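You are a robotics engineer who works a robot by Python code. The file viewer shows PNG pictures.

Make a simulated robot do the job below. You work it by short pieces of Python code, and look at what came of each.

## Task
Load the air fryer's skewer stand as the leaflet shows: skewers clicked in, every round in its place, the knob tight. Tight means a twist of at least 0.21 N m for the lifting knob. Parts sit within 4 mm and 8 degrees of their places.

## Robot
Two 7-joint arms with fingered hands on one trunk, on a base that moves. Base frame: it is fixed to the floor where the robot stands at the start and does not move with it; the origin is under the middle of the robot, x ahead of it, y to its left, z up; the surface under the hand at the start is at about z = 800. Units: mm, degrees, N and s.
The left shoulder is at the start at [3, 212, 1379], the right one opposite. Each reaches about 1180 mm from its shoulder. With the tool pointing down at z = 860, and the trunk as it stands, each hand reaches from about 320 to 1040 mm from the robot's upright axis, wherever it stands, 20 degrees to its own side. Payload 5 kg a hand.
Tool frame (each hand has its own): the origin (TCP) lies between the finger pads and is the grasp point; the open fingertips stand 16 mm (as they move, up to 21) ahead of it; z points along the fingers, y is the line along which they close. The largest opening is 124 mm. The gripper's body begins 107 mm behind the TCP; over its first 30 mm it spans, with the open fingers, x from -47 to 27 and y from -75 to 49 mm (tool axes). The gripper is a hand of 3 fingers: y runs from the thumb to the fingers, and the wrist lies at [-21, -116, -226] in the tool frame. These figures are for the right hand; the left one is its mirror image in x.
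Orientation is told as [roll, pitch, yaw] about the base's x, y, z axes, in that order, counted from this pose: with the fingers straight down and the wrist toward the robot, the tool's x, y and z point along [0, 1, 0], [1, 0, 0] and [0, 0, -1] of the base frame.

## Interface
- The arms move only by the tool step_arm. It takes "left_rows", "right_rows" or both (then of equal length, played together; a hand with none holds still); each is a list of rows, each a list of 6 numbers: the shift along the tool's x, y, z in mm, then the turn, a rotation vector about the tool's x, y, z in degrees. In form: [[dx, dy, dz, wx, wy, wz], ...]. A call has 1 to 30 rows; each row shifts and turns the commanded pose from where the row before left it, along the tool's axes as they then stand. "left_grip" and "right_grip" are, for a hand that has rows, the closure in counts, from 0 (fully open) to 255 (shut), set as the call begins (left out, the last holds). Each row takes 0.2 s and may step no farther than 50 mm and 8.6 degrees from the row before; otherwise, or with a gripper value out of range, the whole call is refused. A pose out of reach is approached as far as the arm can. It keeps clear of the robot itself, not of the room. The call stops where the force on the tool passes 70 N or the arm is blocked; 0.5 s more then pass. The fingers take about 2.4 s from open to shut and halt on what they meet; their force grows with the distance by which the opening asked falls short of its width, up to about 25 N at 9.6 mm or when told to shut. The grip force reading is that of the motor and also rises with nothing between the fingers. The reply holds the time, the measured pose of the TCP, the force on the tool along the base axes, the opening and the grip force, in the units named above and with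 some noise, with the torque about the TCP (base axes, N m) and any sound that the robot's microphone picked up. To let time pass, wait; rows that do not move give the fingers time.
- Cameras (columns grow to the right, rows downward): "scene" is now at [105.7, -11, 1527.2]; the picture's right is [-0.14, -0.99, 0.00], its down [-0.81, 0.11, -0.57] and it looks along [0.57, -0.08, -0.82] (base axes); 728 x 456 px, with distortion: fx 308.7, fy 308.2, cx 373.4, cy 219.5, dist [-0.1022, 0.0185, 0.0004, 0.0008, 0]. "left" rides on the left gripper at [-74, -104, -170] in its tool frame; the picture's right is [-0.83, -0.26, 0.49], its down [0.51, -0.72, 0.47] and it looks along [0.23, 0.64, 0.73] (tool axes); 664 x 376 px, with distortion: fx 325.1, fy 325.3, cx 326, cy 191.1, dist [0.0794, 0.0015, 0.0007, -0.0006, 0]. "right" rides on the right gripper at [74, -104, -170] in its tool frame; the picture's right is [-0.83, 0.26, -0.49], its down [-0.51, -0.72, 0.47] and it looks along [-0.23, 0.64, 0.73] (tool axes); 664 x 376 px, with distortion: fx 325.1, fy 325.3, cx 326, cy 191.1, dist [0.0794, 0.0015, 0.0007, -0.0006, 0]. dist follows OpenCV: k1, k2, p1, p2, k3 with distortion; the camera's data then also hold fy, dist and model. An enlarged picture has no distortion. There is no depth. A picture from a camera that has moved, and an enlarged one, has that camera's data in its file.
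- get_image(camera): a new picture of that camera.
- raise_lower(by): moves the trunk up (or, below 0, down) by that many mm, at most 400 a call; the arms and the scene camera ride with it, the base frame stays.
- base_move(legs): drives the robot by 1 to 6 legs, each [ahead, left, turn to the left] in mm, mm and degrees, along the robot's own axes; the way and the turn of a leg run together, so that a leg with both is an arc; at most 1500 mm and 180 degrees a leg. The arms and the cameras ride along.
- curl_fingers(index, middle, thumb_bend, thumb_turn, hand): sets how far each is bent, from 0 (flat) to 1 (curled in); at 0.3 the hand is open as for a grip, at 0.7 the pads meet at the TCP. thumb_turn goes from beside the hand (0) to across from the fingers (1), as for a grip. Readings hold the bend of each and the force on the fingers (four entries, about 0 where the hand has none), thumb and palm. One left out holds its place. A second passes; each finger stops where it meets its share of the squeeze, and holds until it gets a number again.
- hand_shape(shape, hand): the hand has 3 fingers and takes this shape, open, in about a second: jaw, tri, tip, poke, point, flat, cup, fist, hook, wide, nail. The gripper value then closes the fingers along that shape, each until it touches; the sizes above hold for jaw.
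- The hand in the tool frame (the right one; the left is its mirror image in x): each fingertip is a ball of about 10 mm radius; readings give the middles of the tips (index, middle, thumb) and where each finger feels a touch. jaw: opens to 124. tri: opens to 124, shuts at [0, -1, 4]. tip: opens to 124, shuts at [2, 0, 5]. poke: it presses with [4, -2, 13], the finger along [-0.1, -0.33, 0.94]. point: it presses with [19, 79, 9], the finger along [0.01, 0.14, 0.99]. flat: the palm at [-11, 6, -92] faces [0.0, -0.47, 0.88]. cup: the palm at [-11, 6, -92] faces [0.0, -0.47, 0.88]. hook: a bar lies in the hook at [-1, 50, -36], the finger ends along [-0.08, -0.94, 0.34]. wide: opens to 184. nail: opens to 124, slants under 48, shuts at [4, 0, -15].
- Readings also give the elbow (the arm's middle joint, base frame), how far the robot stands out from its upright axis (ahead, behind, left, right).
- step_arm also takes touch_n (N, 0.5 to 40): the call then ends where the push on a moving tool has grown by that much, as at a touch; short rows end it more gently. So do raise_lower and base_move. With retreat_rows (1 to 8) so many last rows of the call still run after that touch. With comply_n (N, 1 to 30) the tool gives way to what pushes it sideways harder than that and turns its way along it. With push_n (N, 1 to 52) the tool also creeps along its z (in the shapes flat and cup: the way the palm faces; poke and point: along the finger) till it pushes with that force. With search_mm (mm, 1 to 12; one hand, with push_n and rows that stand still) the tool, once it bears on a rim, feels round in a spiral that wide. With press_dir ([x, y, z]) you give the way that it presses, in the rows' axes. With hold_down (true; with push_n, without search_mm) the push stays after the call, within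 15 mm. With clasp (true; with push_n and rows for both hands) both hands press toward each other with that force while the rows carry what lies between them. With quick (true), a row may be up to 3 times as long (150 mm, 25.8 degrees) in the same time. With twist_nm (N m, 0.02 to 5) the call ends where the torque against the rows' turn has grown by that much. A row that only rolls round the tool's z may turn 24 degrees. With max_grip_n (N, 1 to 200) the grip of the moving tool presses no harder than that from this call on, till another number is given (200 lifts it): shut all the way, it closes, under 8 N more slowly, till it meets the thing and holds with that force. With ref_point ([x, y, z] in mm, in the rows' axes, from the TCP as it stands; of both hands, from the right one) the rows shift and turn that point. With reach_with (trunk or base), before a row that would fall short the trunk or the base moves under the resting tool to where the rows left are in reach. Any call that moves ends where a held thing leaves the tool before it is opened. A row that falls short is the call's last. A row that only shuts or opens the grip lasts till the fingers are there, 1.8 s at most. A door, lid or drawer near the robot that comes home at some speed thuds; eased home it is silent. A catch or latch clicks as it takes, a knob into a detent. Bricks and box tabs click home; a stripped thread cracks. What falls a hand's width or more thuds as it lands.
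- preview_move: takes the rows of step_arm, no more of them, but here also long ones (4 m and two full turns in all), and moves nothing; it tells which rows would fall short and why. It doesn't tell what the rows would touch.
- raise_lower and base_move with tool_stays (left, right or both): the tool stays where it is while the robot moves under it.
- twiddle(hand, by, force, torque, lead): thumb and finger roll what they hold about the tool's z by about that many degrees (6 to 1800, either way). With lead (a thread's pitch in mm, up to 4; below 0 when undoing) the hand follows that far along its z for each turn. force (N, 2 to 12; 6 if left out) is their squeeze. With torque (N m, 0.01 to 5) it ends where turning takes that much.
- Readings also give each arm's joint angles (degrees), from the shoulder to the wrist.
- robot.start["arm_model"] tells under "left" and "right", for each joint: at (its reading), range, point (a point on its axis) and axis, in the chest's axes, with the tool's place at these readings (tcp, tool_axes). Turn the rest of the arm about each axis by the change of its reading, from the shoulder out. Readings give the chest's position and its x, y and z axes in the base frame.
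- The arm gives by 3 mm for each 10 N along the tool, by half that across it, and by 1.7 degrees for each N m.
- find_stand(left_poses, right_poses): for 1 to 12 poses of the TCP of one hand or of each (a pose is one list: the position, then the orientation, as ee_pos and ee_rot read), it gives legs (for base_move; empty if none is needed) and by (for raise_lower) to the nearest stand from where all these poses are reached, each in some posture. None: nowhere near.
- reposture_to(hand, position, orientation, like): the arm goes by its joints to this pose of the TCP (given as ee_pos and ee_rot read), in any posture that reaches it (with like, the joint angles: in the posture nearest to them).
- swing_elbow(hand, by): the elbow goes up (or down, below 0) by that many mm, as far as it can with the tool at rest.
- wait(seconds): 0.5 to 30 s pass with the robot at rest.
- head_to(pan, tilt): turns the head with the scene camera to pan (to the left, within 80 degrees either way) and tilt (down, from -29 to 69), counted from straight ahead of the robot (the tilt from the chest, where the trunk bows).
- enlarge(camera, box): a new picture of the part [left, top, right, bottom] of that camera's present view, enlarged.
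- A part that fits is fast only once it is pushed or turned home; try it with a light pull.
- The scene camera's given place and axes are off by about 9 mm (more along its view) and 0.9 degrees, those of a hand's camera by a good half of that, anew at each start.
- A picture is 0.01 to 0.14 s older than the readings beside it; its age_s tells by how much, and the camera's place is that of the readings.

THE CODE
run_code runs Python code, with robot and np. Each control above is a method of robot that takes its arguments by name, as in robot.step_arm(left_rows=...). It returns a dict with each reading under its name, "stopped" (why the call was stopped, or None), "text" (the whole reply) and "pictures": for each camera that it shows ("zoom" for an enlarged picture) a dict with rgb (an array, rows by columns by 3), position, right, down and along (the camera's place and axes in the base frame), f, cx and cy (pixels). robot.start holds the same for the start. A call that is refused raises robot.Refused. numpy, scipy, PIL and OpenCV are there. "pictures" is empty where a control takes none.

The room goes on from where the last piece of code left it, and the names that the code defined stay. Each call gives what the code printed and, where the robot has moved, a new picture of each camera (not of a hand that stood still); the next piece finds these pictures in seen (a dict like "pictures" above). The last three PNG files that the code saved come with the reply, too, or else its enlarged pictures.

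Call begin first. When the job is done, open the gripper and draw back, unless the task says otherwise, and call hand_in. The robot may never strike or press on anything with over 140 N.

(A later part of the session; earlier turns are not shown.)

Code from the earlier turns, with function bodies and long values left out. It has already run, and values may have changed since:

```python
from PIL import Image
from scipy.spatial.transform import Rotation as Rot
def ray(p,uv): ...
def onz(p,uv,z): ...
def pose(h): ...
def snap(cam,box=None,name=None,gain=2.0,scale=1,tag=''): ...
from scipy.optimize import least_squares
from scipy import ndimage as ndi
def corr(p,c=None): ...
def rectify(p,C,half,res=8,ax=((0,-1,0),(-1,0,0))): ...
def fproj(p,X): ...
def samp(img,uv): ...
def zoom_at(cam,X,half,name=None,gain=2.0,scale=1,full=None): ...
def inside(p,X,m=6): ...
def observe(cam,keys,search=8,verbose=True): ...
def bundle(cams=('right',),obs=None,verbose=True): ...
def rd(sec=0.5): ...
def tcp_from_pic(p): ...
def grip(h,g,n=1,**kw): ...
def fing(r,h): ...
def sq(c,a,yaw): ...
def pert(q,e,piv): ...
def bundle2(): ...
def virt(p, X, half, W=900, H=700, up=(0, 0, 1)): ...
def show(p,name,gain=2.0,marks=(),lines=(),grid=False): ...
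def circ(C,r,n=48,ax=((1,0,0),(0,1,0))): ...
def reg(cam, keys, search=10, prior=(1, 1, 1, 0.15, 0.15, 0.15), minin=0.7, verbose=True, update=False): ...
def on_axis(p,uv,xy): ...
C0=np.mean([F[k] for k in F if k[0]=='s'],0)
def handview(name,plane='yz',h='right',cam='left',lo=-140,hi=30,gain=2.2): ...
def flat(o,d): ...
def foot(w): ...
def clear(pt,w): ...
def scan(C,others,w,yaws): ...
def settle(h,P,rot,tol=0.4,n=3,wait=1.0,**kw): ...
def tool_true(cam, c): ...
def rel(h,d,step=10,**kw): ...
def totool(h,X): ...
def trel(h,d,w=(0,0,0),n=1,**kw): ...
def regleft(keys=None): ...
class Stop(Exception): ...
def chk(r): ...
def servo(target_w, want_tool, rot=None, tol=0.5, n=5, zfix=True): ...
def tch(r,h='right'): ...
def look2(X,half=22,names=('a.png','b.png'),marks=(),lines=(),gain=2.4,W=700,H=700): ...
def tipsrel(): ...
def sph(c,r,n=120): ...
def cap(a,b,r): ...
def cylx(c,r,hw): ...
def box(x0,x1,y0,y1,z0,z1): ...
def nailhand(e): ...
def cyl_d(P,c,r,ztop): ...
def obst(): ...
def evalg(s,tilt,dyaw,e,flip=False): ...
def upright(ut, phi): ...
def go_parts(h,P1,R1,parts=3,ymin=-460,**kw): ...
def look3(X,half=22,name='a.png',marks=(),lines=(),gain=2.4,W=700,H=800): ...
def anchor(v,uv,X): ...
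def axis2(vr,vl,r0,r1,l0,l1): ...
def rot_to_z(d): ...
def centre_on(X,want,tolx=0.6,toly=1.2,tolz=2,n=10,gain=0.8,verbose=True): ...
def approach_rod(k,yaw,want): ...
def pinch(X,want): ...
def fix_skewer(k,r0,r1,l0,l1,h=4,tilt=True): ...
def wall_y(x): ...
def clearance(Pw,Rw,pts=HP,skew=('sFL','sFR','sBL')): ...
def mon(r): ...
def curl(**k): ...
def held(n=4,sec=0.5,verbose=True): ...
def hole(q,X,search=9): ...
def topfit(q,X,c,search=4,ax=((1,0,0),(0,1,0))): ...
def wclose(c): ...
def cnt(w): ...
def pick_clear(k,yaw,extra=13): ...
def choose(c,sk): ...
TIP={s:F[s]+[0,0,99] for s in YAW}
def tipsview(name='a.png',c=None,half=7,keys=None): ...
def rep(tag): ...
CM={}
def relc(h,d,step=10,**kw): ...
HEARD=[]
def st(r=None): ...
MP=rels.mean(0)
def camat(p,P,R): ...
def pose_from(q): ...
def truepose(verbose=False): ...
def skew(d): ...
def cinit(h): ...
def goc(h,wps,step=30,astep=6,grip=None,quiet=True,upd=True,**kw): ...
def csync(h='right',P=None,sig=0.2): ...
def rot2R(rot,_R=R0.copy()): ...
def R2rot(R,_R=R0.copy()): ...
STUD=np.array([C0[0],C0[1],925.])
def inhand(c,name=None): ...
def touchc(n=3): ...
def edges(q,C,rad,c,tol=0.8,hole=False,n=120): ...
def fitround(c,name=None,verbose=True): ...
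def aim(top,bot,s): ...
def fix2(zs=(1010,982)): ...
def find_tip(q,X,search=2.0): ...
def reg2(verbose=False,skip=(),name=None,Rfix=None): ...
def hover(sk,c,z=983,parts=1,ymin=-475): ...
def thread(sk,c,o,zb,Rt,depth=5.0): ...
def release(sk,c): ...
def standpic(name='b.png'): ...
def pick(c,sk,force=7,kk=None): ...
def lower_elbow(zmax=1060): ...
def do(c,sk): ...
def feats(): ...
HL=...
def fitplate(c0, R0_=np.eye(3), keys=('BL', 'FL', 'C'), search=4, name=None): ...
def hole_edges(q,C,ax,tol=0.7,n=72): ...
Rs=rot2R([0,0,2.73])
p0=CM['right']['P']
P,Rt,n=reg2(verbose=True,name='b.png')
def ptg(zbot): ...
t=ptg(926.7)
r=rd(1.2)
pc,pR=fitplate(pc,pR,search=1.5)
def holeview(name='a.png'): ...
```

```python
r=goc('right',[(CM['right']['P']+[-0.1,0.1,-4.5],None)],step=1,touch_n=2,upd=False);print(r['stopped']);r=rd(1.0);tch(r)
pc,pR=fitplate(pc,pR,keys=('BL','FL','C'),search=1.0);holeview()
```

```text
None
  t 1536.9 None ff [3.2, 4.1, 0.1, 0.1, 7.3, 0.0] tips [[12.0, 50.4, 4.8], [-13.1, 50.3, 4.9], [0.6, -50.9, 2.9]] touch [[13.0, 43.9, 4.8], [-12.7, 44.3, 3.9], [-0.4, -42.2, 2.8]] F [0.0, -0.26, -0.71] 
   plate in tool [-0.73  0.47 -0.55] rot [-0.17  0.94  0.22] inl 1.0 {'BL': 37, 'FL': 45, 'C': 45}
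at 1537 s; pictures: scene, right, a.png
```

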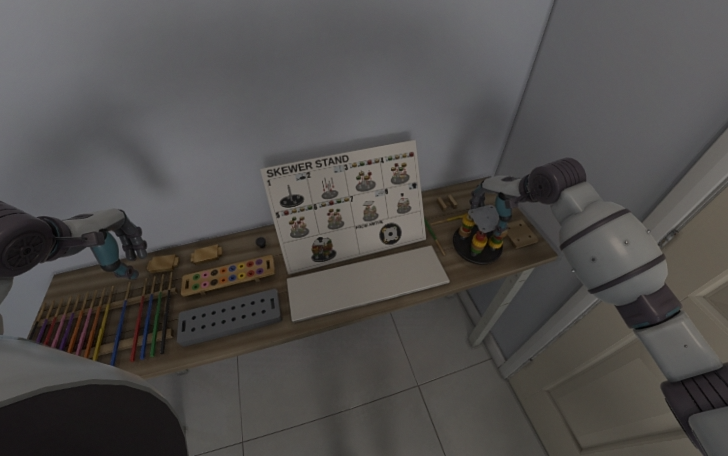

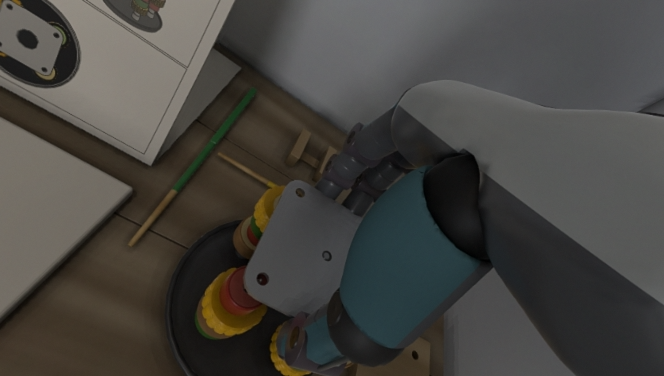

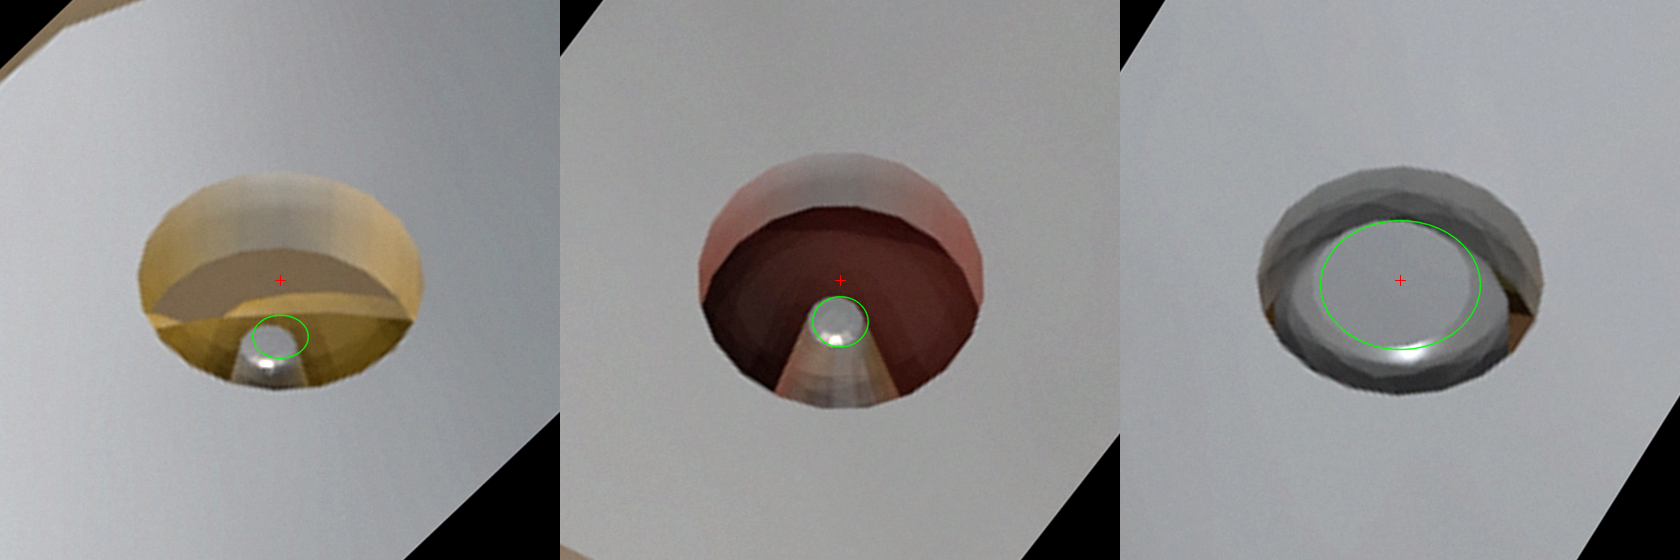

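```python
r=goc('right',[(CM['right']['P']+[0,0.15,-6.0],None)],step=1,touch_n=2,upd=False);print(r['stopped']);r=rd(0.8);tch(r)
r=grip('right',cnt(92),5);r=rd(0.8);tch(r)
chk(relc('right',[0,0,45],step=6,touch_n=3,max_grip_n=200));rd(1.0)
P,Rt,n=reg2(verbose=True);R=Rt
pc,pR=fitplate(R.T@(np.r_[C0[:2],912]-P),search=2);print('plate world',P+R@pc,R2rot(R@pR))
p=zoom_at('scene',STUD-[0,0,35],85,name='b.png',gain=2.2,scale=2)
p=zoom_at('right',STUD-[0,0,15],60,name='a.png',gain=2.2,scale=2);print(HEARD)
```

```text
None
  t 1539.3 None ff [3.3, 4.1, 0.1, 0.1, 7.3, 0.0] tips [[12.0, 50.4, 4.8], [-13.1, 50.3, 4.9], [0.6, -50.9, 2.9]] touch [[12.2, 43.8, 4.0], [-12.9, 44.2, 4.4], [1.0, -42.2, 2.5]] F [0.04, 0.1, -0.81] 
  t 1542.1 None ff [0.0, 0.0, 0.1, 0.0, 0.0, 0.0] tips [[11.7, 56.0, 4.9], [-12.0, 56.0, 5.4], [-0.3, -57.3, 2.5]] touch None F [0.4, 0.06, 0.01] 
     sFR [1.92 1.66] 0.66 0.0 False
     sBL [0.1  0.79] 4.44 0.86 True
     sFL [0.05 0.8 ] 5.13 1.0 True
   reg ['sBL', 'sFL'] d [-0.02 -0.8  -0.08] maxres 0.01
   plate in tool [-0.2   0.37 51.18] rot [-0.07  0.2  -0.07] inl 0.95 {'BL': 44, 'FL': 44, 'C': 42}
plate world [ 568.57 -330.36  912.24] [-0.02 -0.14  2.88]
[(937.5, 'snap'), (1095.7, 'pop'), (1098.6, 'snap'), (1320.0, 'thud')]
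at 1545 s; pictures: scene, right, b.png, a.png
```

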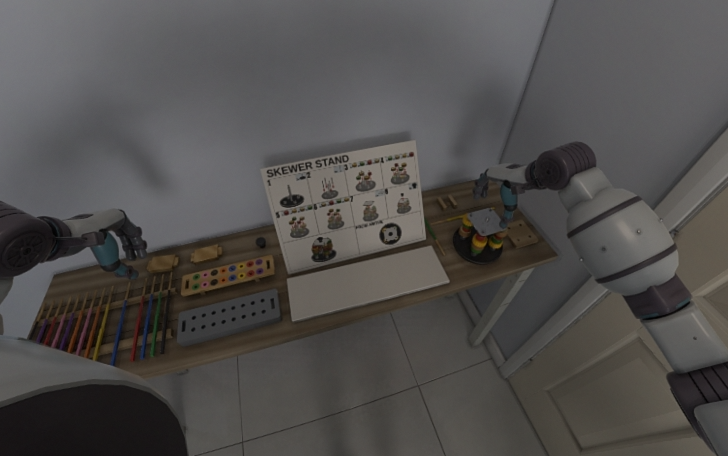

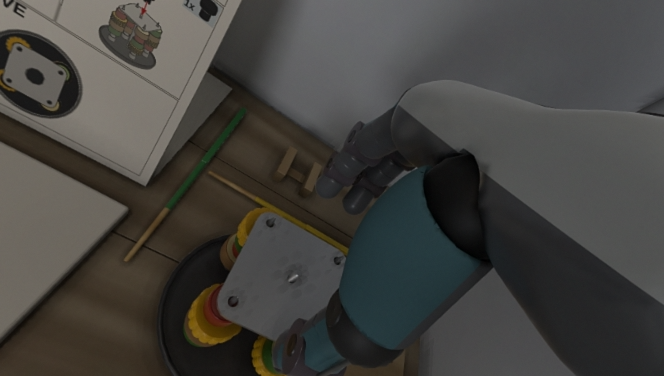

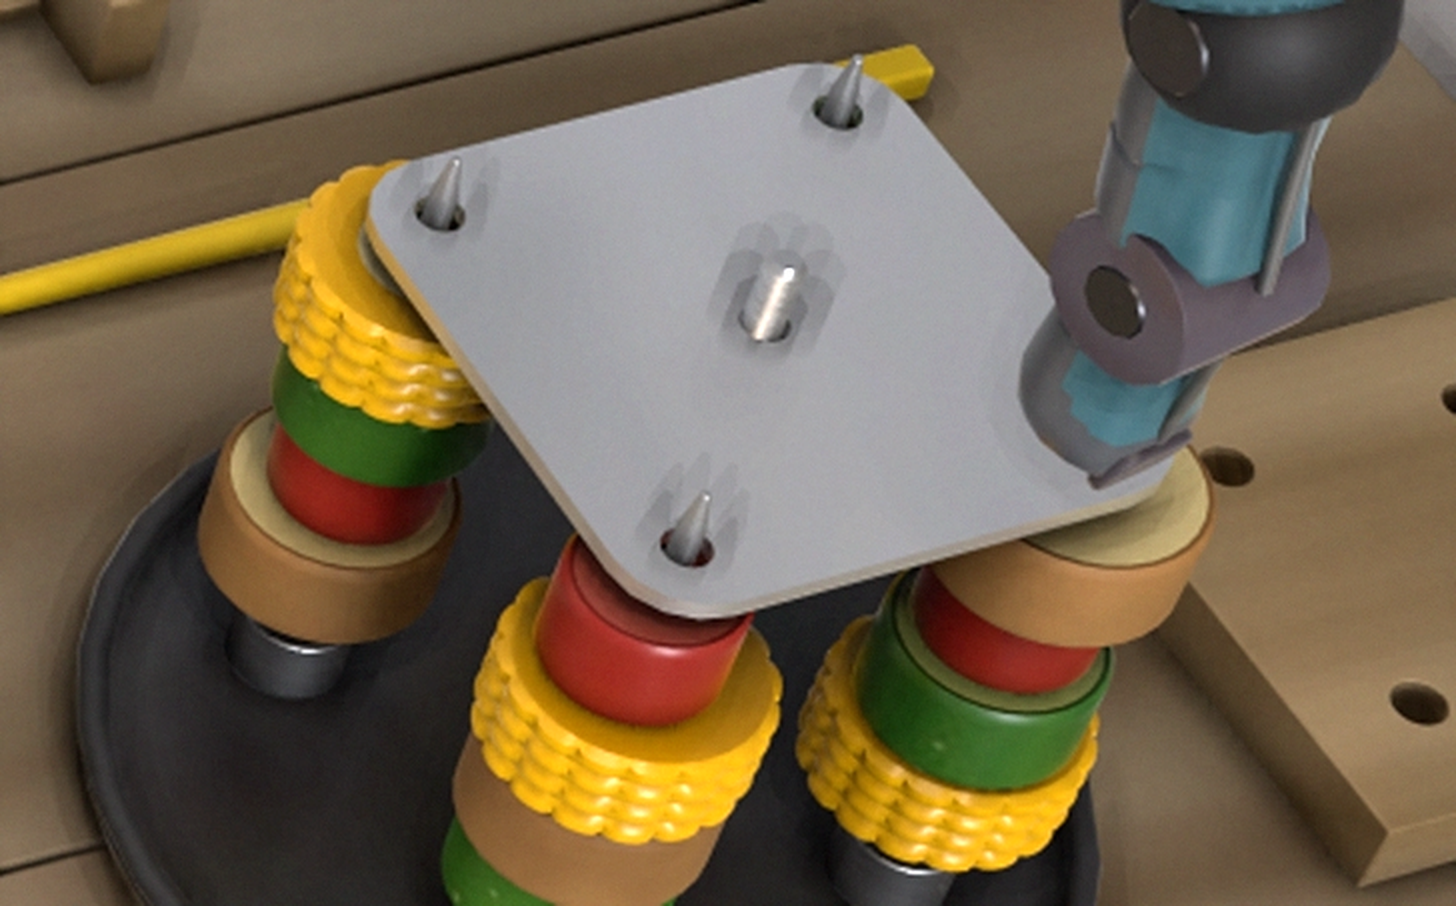

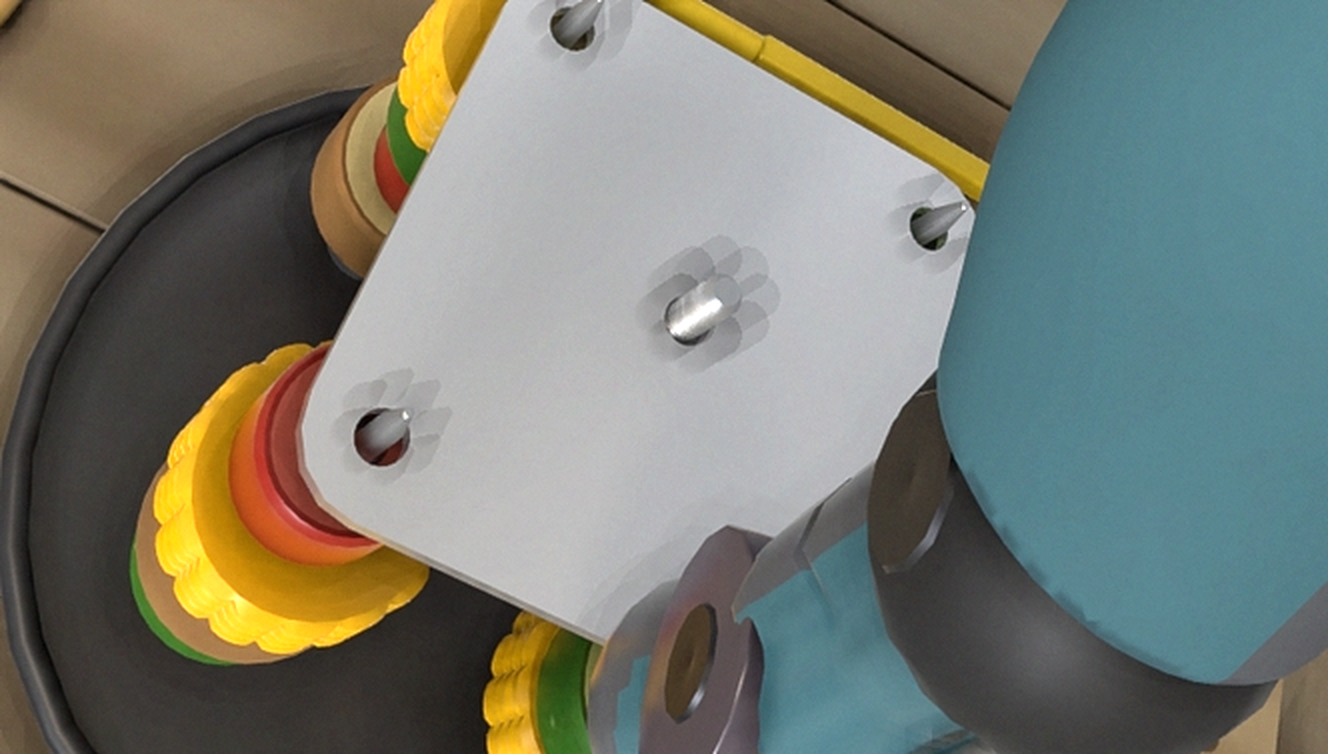

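```python
chk(goc('right',[([560,-300,1000],[0,0,0]),([560,-100,1000],[0,0,0])],step=25,grip=cnt(45)));lower_elbow()
chk(goc('right',[([600,220,960],[0,0,0])],step=30));rd(1.3);print(st()['right_elbow'])
KN=np.array([732,293,825.]);KV=[]
q=camat(zoom_at('right',KN,40),CM['right']['P'],CM['right']['R']);KV.append(q)
chk(goc('right',[([640,300,940],[0,0,0]),([720,305,930],[0,0,0])],step=15,touch_n=4));rd(1.3);print(st()['right_elbow'])
q=camat(zoom_at('right',KN,40),CM['right']['P'],CM['right']['R']);KV.append(q)
vs=[virt(q,KN,32,W=700,H=700) for q in KV]
Image.fromarray(np.hstack([show(v,None,3.0,marks=[KN]) for v in vs])).save('a.png')
```

```text
[233.1, -132.0, 1033.4]
[345.8, -75.3, 1174.1]
at 1561 s; pictures: scene, right, a.png
```

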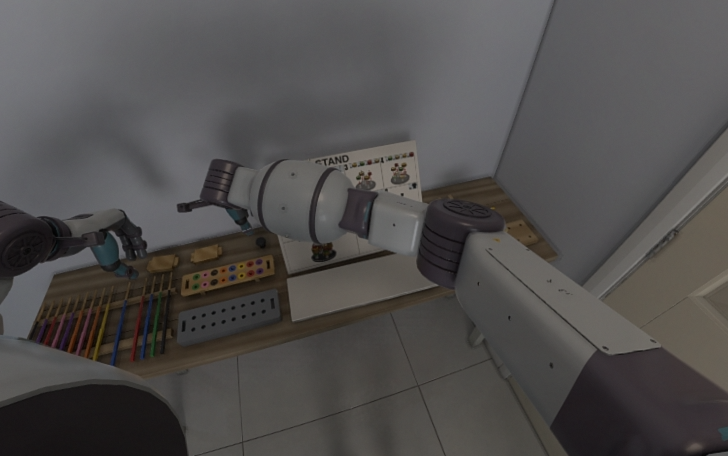

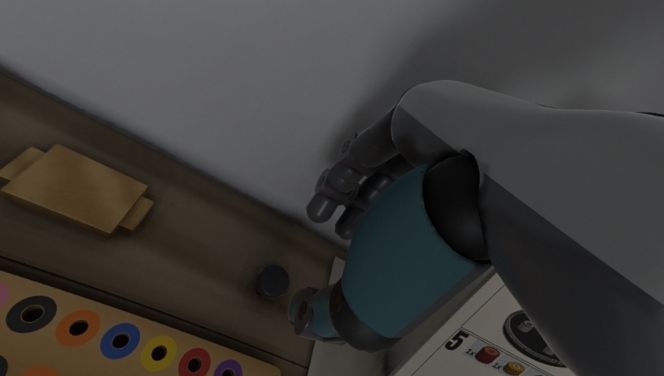

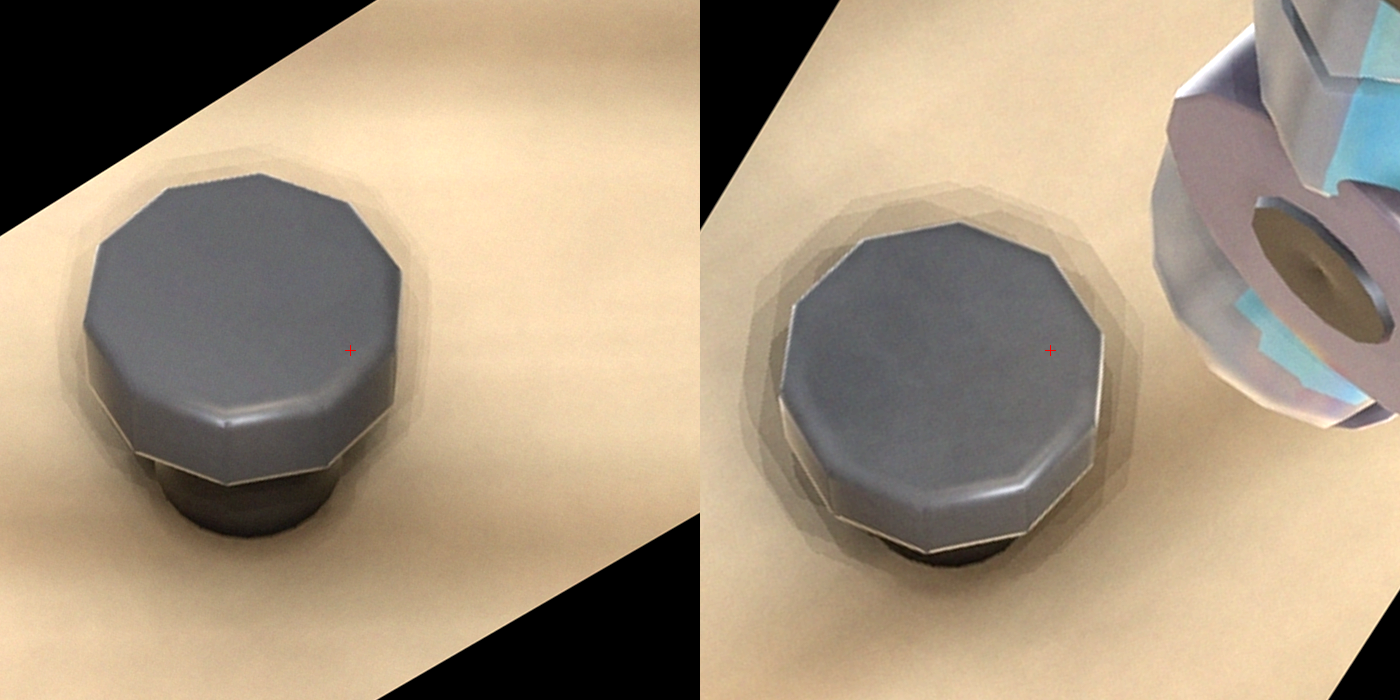

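```python
topv=[[(259,174),(348,202),(400,269),(84,324),(101,244),(166,189)],[(258,223),(350,256),(402,333),(80,398),(93,306),(163,239)]]
lowv=[[(228,485),(137,453),(329,467),(391,404),(89,385)],[(227,552),(137,517),(328,533),(392,464)]]
def decv(x,z): 
    a=x[4]+np.arange(10)*np.pi/5;return np.stack([x[0]+x[3]*np.cos(a),x[1]+x[3]*np.sin(a),0*a+z],1)
def res(x):
    o=[]
    for v_,T,L in zip(vs,topv,lowv):
        for pts,z in ((T,x[2]),(L,x[5])):
            uv=fproj(v_,decv(x,z))
            for p_ in pts: d=uv-p_;o+=list(d[np.argmin((d**2).sum(1))])
    return np.array(o)
best=min((least_squares(res,[735,303,831,14.7,ph,821],loss='soft_l1') for ph in np.linspace(0,np.pi/5,5)),key=lambda s:s.cost);print(best.x,np.degrees(best.x[4]),np.abs(best.fun).mean())
kx=best.x
for v_,p_ in zip(vs,[(248,537),(251,567)]):
    X=onz(v_,p_,805);print('stem foot',X,np.linalg.norm(X[:2]-kx[:2]))
q=camat(snap('right'),CM['right']['P'],CM['right']['R'])
for z in (825,835,845): print(z,onz(q,(277,368),z),onz(q,(150,333),z))
print('foot',onz(q,(335,258),805),onz(q,(310,372),805),'wall',onz(q,(280,228),805))
```

```text
[734.88 302.82 829.05  14.71  -0.08 820.06] -4.514975123340567 1.138111965201572
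stem foot [725.09 302.53 805.  ] 9.798679882600416
stem foot [726.95 308.11 805.  ] 9.539386265515377
825 [674.81 273.52 825.  ] [664.17 370.21 825.  ]
835 [672.69 277.21 835.  ] [662.43 370.4  835.  ]
845 [670.56 280.9  845.  ] [660.69 370.58 845.  ]
foot [799.75 241.45 805.  ] [686.66 235.52 805.  ] wall [798.84 312.59 805.  ]
at 1561 s; pictures: none, as the robot has not moved
```

```python
KN=np.array([kx[0],kx[1],829.2]);Rk=rot2R([0,0,13.5]);GK=np.array([0.3,1.6,0]);Pk=KN-Rk@GK
chk(goc('right',[([Pk[0],Pk[1],900],Rk),([Pk[0],Pk[1],862],Rk)],step=10,astep=4,touch_n=3,grip=cnt(35)));r=rd(1.0);fing(r,'right');print(r['right_elbow'],r['right_joint angles'])
def knobview(P,R,X,ph,name,zlow=9.0,extra=()):
    q=camat(zoom_at('right',X,30),P,R);v=virt(q,X,24,W=900,H=900)
    x=[X[0],X[1],X[2],14.7,ph];T=decv(x,X[2]);L=decv(x,X[2]-zlow)
    show(v,name,3.5,marks=list(T)+list(L));return v
v=knobview(CM['right']['P'],CM['right']['R'],KN,kx[4],'a.png')
```

```text
t 1565.0 tri w 36.0 ff 0.0 [0.0, 0.0, 0.0, 0.0, 0.0, 0.0] tips [[11.7, 26.7, 5.0], [-11.1, 27.0, 4.8], [0.0, -28.8, 2.3]] bend [0.59, 0.59, 0.58, 1.0] {'left_mean force': [-0.23, -0.32, -0.01], 'right_mean force': [-0.24, 0.14, -0.05]}
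[335.6, -79.1, 1159.4] [67.6, -13.8, -90.2, 62.6, 33.8, -56.4, 50.0]
at 1565 s; pictures: scene, right, a.png
```

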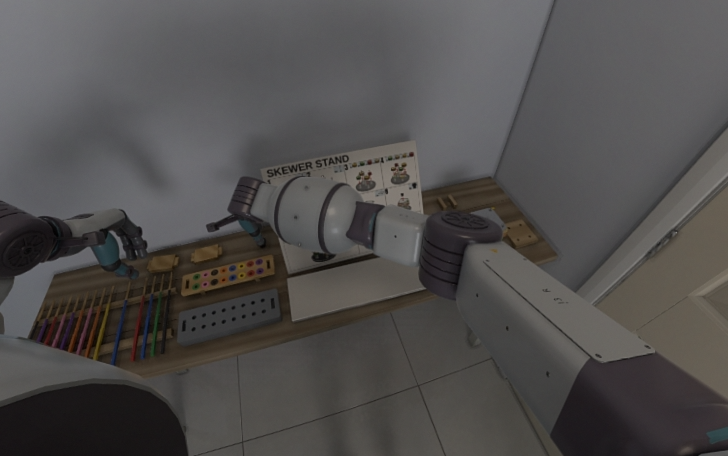

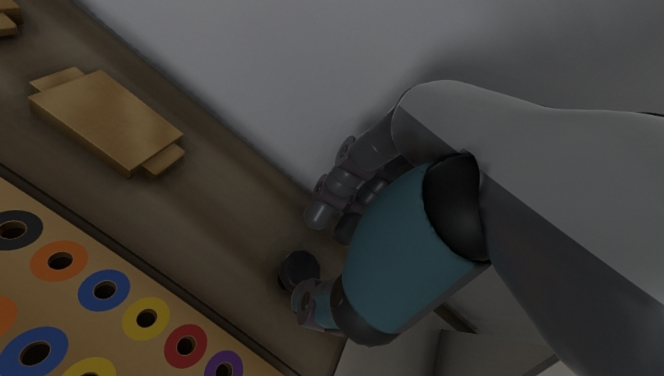

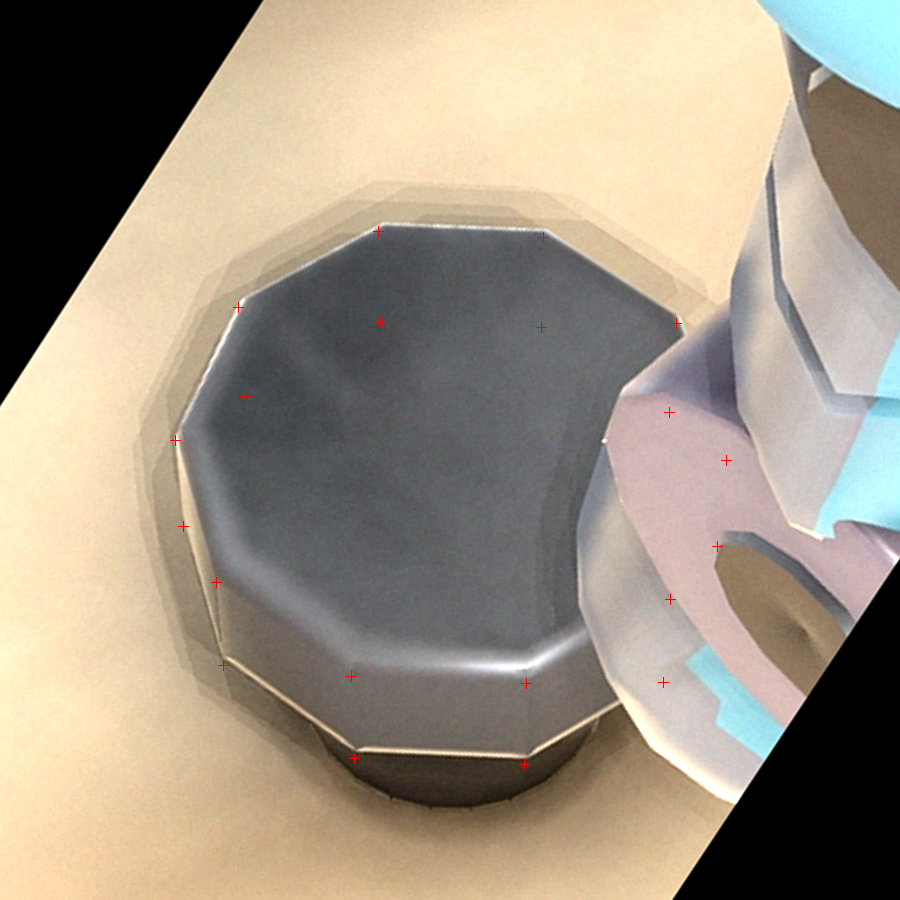

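```python
Pk=Pk+[0.25,-0.15,0]
chk(goc('right',[([Pk[0],Pk[1],845],None),([Pk[0],Pk[1],827.5],None)],step=3,touch_n=2.5));r=rd(0.6);tch(r)
r=grip('right',255,7,max_grip_n=7);r=rd(0.5);tch(r)
chk(relc('right',[0,0,8],step=2));s=touchc(4);s=touchc(4)
P,R=CM['right']['P'],CM['right']['R']
v=knobview(P,R,P+R@np.array([s[0],s[1],-1.7]),kx[4],'a.png')
```

```text
t 1568.5 None ff [0.0, 0.0, 0.0, 0.0, 0.0, 0.0] tips [[11.7, 26.7, 5.0], [-11.1, 27.0, 4.8], [0.0, -28.8, 2.3]] touch None F [0.02, 0.15, -0.01] 
  t 1571.5 None ff [2.4, 3.4, 0.1, 0.1, 5.6, 0.0] tips [[11.6, 19.1, 3.3], [-12.9, 19.5, 5.1], [-0.3, -21.8, 3.9]] touch [[8.0, 12.9, 5.5], [-7.7, 12.4, 5.0], [-0.8, -14.5, 4.5]] F [-0.19, -0.06, 0.89] 
   touch centre [-0.    0.89 14.75] z [5.7 5.2 3.7] ff [2.1 3.5 5.5]
   touch centre [-1.05  1.22 13.97] z [5.1 4.5 4.1] ff [2.  3.9 5.9]
at 1577 s; pictures: scene, right, a.png
```

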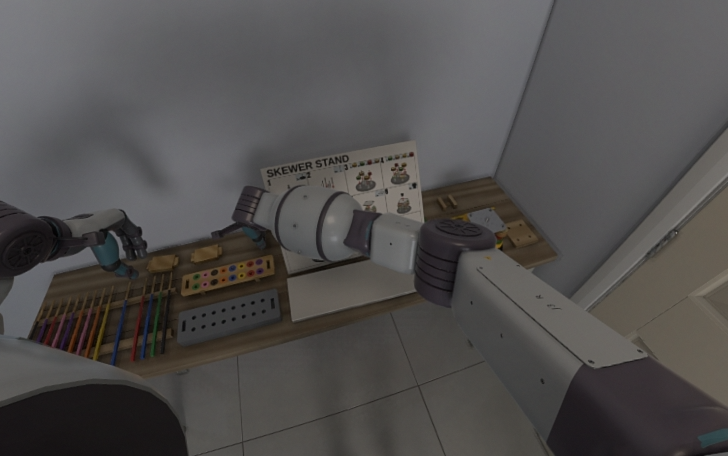

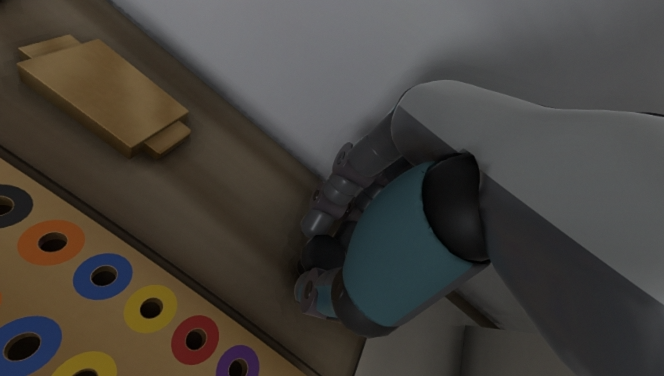

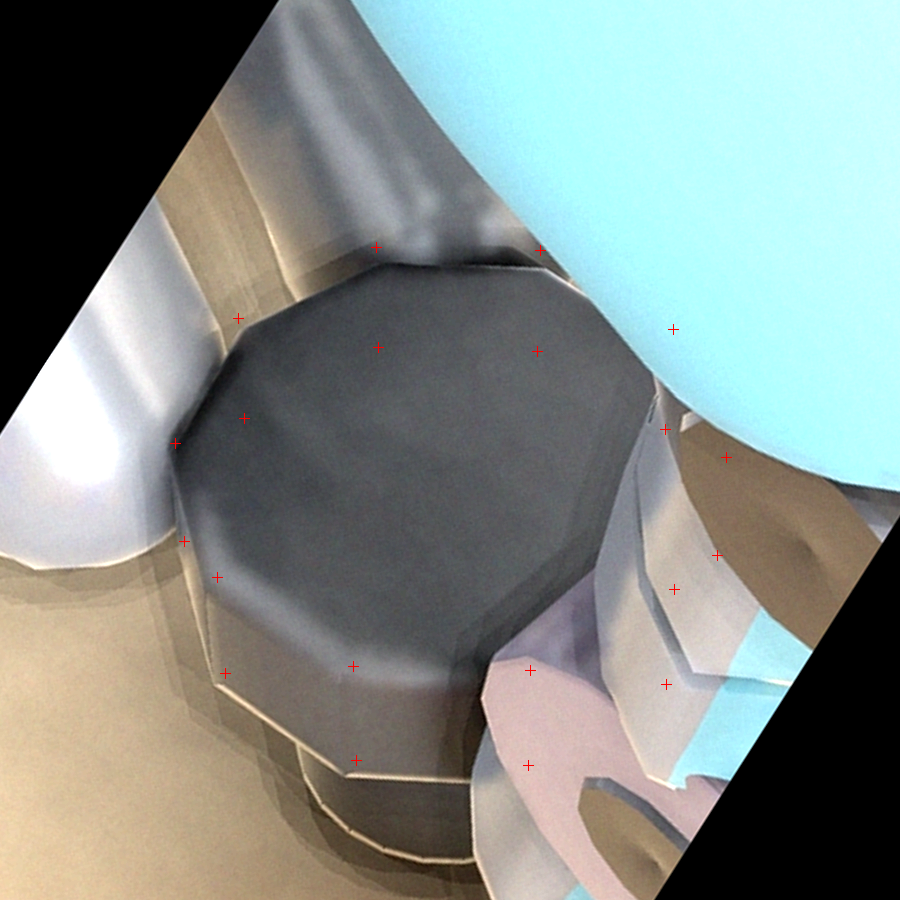

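```python
p0=CM['right']['P']
chk(goc('right',[([p0[0]-3,p0[1],870],None),([p0[0]-25,p0[1],900],None),([570,285,900],None)],step=10));s=touchc(2)
chk(goc('right',[([540,200,880],None),([530,-100,880],None)],step=15));s=touchc(2);print(st()['right_elbow']);lower_elbow()
Rk=rot2R([0,0,20])
chk(goc('right',[([535,-130,990],None),([C0[0],C0[1]-1,990],Rk)],step=12));s=touchc(3);print(st()['right_elbow'])
def feats():
    L=[(s_,TIP[s_],0.68,-1,1.5,0.35) for s_ in TIP];return L
P,Rt,n=reg2(verbose=True,name='b.png');print(P,R2rot(Rt))
if n>=2: CM['right']['C'][:3,:3]+=np.eye(3)*0.6;csync(P=P)
def toolview(X,half,W=900,H=900):
    P,R=pose('right');q=camat(zoom_at('right',P+R@np.array(X),half*1.25),np.zeros(3),np.eye(3));return virt(q,X,half,W=W,H=H,up=(0,0,-1))
vk=toolview([0,1,8],26);show(vk,'a.png',3.5)
```

```text
touch centre [-1.37  1.31 14.21] z [5.3 5.  4.1] ff [2.2 4.1 5.8]
   touch centre [-0.29  1.33 14.44] z [4.2 5.6 4.2] ff [2.3 4.2 5.8]
[110.5, -444.3, 1208.8]
   swung [22.6, -312.3, 997.2] None
   touch centre [-1.24  0.96 14.8 ] z [4.5 5.1 4.2] ff [1.8 3.9 5. ]
[44.9, -406.3, 1090.4]
     sFR [-1.26  0.03] 4.79 0.94 True
     sBL [-1.35 -0.11] 4.1 0.83 True
     sFL [-1.24 -0.12] 4.7 1.0 True
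   reg ['sFR', 'sBL', 'sFL'] d [1.09 0.11 0.42] maxres 0.02
[ 571.23 -330.63  990.01] [-0.07  0.08 20.04]
at 1599 s; pictures: scene, right, b.png, a.png
```

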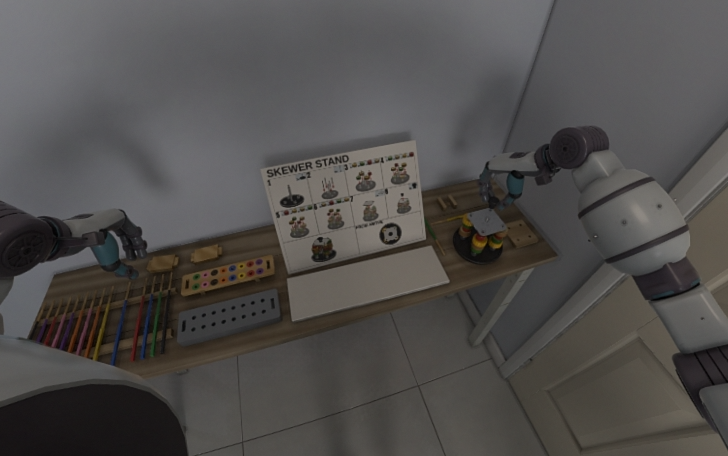

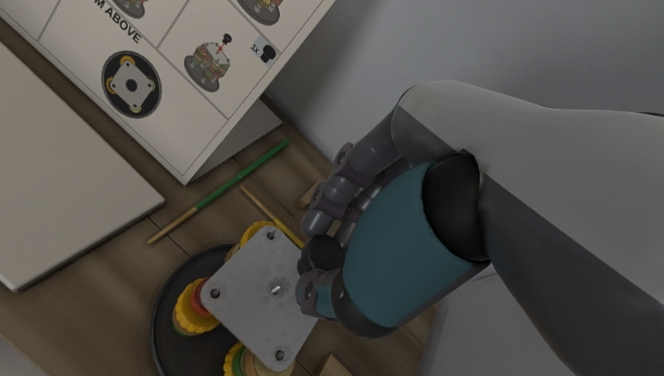

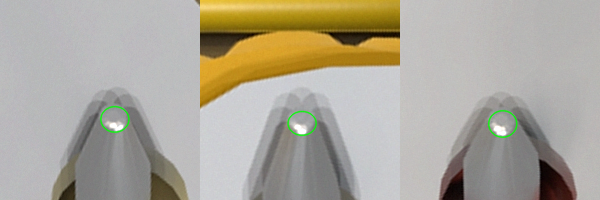

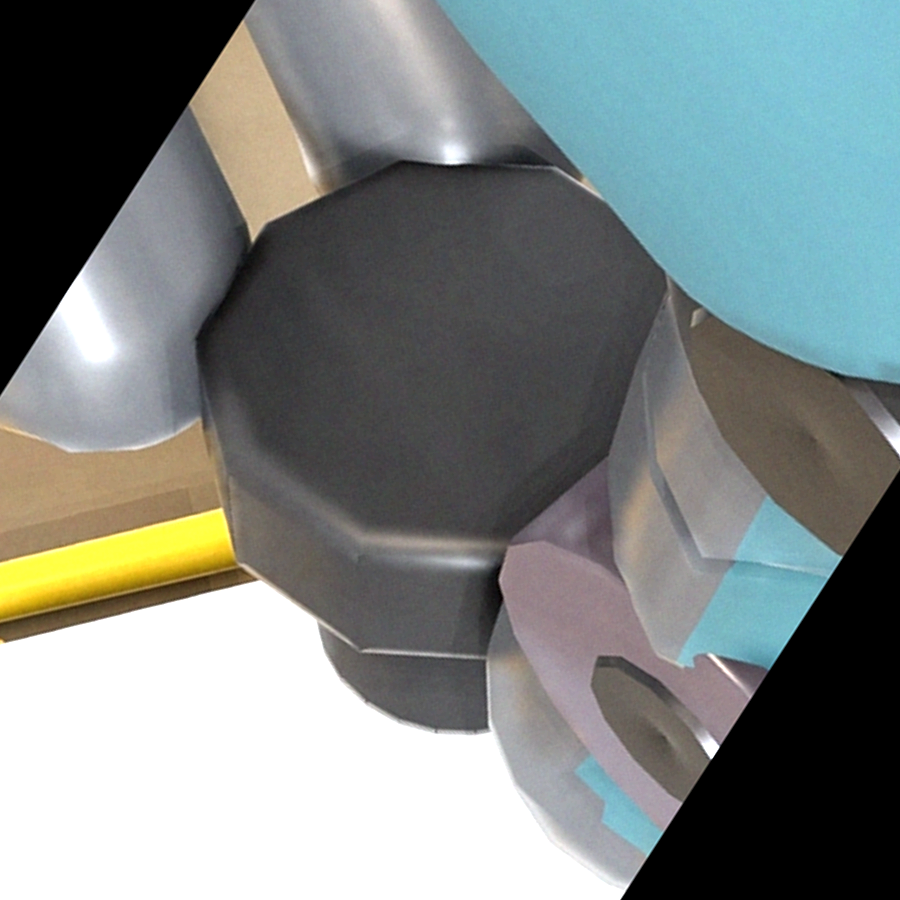

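```python
arcs=[[(156,462),(170,500),(205,528),(248,537),(290,528),(325,497),(340,458)],[(188,543),(251,567),(316,540)]]
def res(x): return np.array([np.linalg.norm(onz(v_,p_,x[1])[:2]-kx[:2])-x[0] for v_,A in zip(vs,arcs) for p_ in A])
s_=least_squares(res,[8.4,804]);print('stem',s_.x,s_.fun);rs_,zb_=s_.x
Hk=kx[2]-zb_;hl=kx[2]-kx[5];print(Hk,hl)
def fitknob(vk,T,L,A,c0=(0,1,-1)):
    def mk(x): return Rot.from_rotvec([x[3],x[4],0]).as_matrix()
    def res(x):
        Rx=mk(x);o=[]
        for pts,z in ((T,0),(L,hl)):
            uv=fproj(vk,x[:3]+decv([0,0,0,kx[3],x[5]],z)@Rx.T)
            for p_ in pts: d=uv-p_;o+=list(d[np.argmin((d**2).sum(1))]/17)
        B=x[:3]+Rx[:,2]*Hk
        for p_ in A:
            oo,d=ray(vk,p_);X=oo+d*((B-oo)@Rx[:,2])/(d@Rx[:,2]);o.append(np.linalg.norm(X-B)-rs_)
        return np.array(o+[(x[2]+1.5)*0.1])
    b=min((least_squares(res,list(c0)+[0,0,ph],loss='soft_l1',f_scale=0.1) for ph in np.linspace(0,np.pi/5,5)),key=lambda s:s.cost);x=b.x
    B=x[:3]+mk(x)[:,2]*Hk;print('top',x[:3],'axis',mk(x)[:,2],'bottom',B,'res',np.abs(b.fun).mean());return x[:3],B
kt,kb=fitknob(vk,[(401,160),(556,167),(265,223),(198,343)],[(239,564),(364,651)],[(326,655),(342,680),(369,706),(401,724),(437,733),(475,733)])
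```

```text
stem [  8.77 803.64] [ 0.05 -0.13 -0.03  0.07  0.04 -0.26  0.07 -0.08  0.18  0.1 ]
25.41650647230017 8.98928738487598
top [-0.08 -0.14 -2.35] axis [ 0.01 -0.02  1.  ] bottom [ 0.19 -0.55 23.06] res 0.047468481714255474
at 1599 s; pictures: none, as the robot has not moved
```

```python
ok_=np.array([-0.15,0.0,0]);t=STUD-Rt@ok_;t[2]=951
chk(goc('right',[([t[0],t[1],965],None),(t,None)],step=5,touch_n=2,upd=False));r=rd(1.2)
P,_,n=reg2(verbose=True,Rfix=Rt);print(P,t)
if n>=2: CM['right']['C'][:3,:3]+=np.eye(3)*0.2;csync(P=P)
def sceneview(X,half,W=800,H=800):
    z=zoom_at('scene',X,half*1.5);return z
z=snap('scene');uv=fproj(corr(z),STUD)[0];print(uv)
zs_=snap('scene',[uv[0]-26,uv[1]-16,uv[0]+26,uv[1]+16]);Xs=onz(zs_,(zs_['rgb'].shape[1]/2,zs_['rgb'].shape[0]/2),925)
vsn=virt(zs_,Xs,34,W=900,H=900);a=show(vsn,None,2.5)
q=camat(zoom_at('right',STUD,40),P,Rt);vr=virt(q,STUD+[0,0,5],30,W=900,H=900);b=show(vr,None,2.5,lines=[[STUD-[0,0,13],STUD+[0,0,30]],circ(STUD-[0,0,12.8],3.55)])
Image.fromarray(np.hstack([a,b])).save('a.png')
```

```text
sFR [ 0.64 -0.44] 4.3 0.97 True
     sBL [1.33 1.93] 3.9 0.64 False
     sFL [ 0.64 -0.25] 4.92 1.0 True
   reg ['sFR', 'sFL'] d [-0.41  0.26 -0.51] maxres 0.01
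[ 568.14 -329.68  950.49] [ 568.55 -329.94  951.  ]
[488.33 218.07]
at 1603 s; pictures: scene, right, a.png
```

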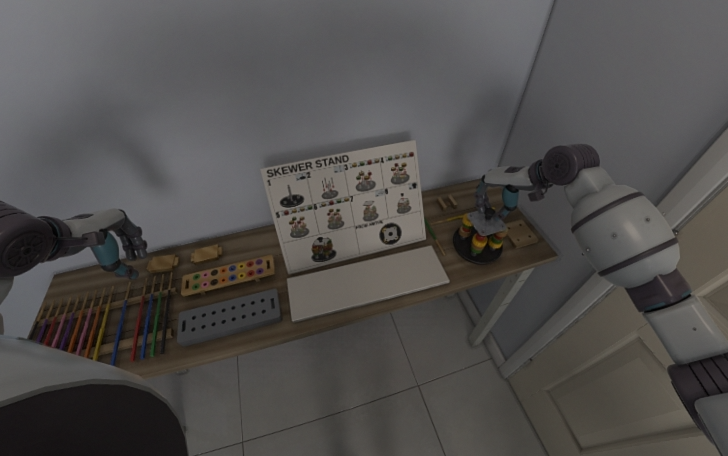

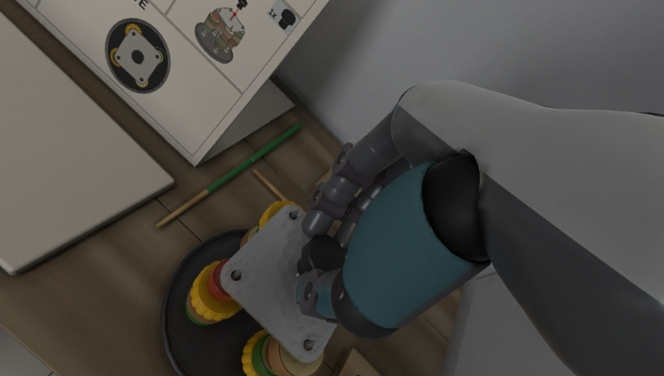

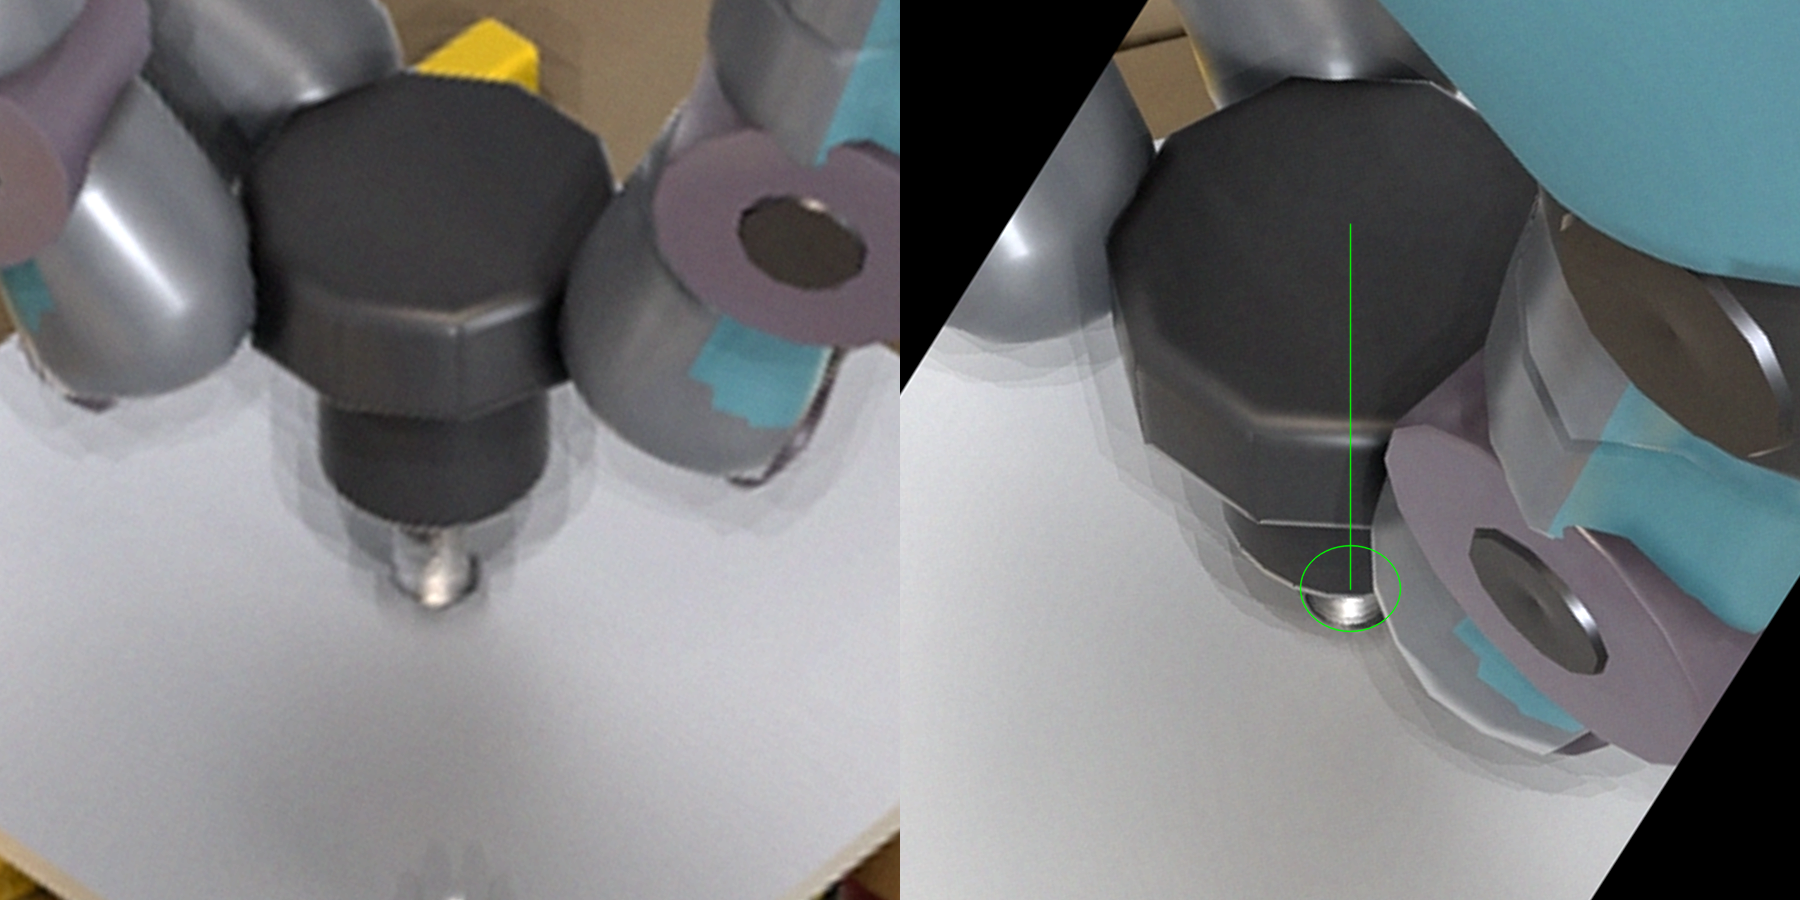

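```python
p0=CM['right']['P'].copy()
r=goc('right',[(p0+[0.1,0.0,-16],None)],step=0.8,touch_n=2.5,upd=False,quiet=False);r=rd(0.8);tch(r)
print('dropped',p0[2]-CM['right']['P'][2])
def sview(name='a.png',gain=2.5):
    zs_=snap('scene',[uv[0]-26,uv[1]-16,uv[0]+26,uv[1]+16]);vsn=virt(zs_,Xs,34,W=900,H=900);return show(vsn,name,gain)
a=sview()
```

```text
t=1605.6 stop=stopped in row 13 (right hand): the force on the tool changed by as much as was asked; the commanded pose now lies on the row's line, as far along as the tool got pos=[569.3, -331.1, 941.7] rot=[0.1, 0.1, 20.0] F=[0.4, -0.3, -1.0] T=[-0.01, -0.04, -0.03] w=22.9 ff=7.3 elbow=[32.9, -396.1, 1078.7]
   extra {'right_touch': [[7.0, 12.0, 4.6], [-9.1, 12.4, 4.3], [-1.4, -13.8, 4.1]], "right joints allow a turn about the tool's z of": [110.0, -160.0], 'stopped in row 13 (right hand)': "the force on the tool changed by as much as was asked; the commanded pose now lies on the row's line, as far along as the tool got"}
  t 1606.4 None ff [1.5, 3.9, 0.0, 0.1, 5.5, 0.0] tips [[11.9, 18.8, 5.6], [-12.7, 19.6, 3.8], [0.6, -23.1, 4.3]] touch [[7.3, 12.9, 5.2], [-9.5, 11.0, 5.5], [-1.2, -13.7, 4.6]] F [-0.22, -0.93, -1.32] 
dropped 8.865805104329752
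at 1606 s; pictures: scene, right, a.png
```

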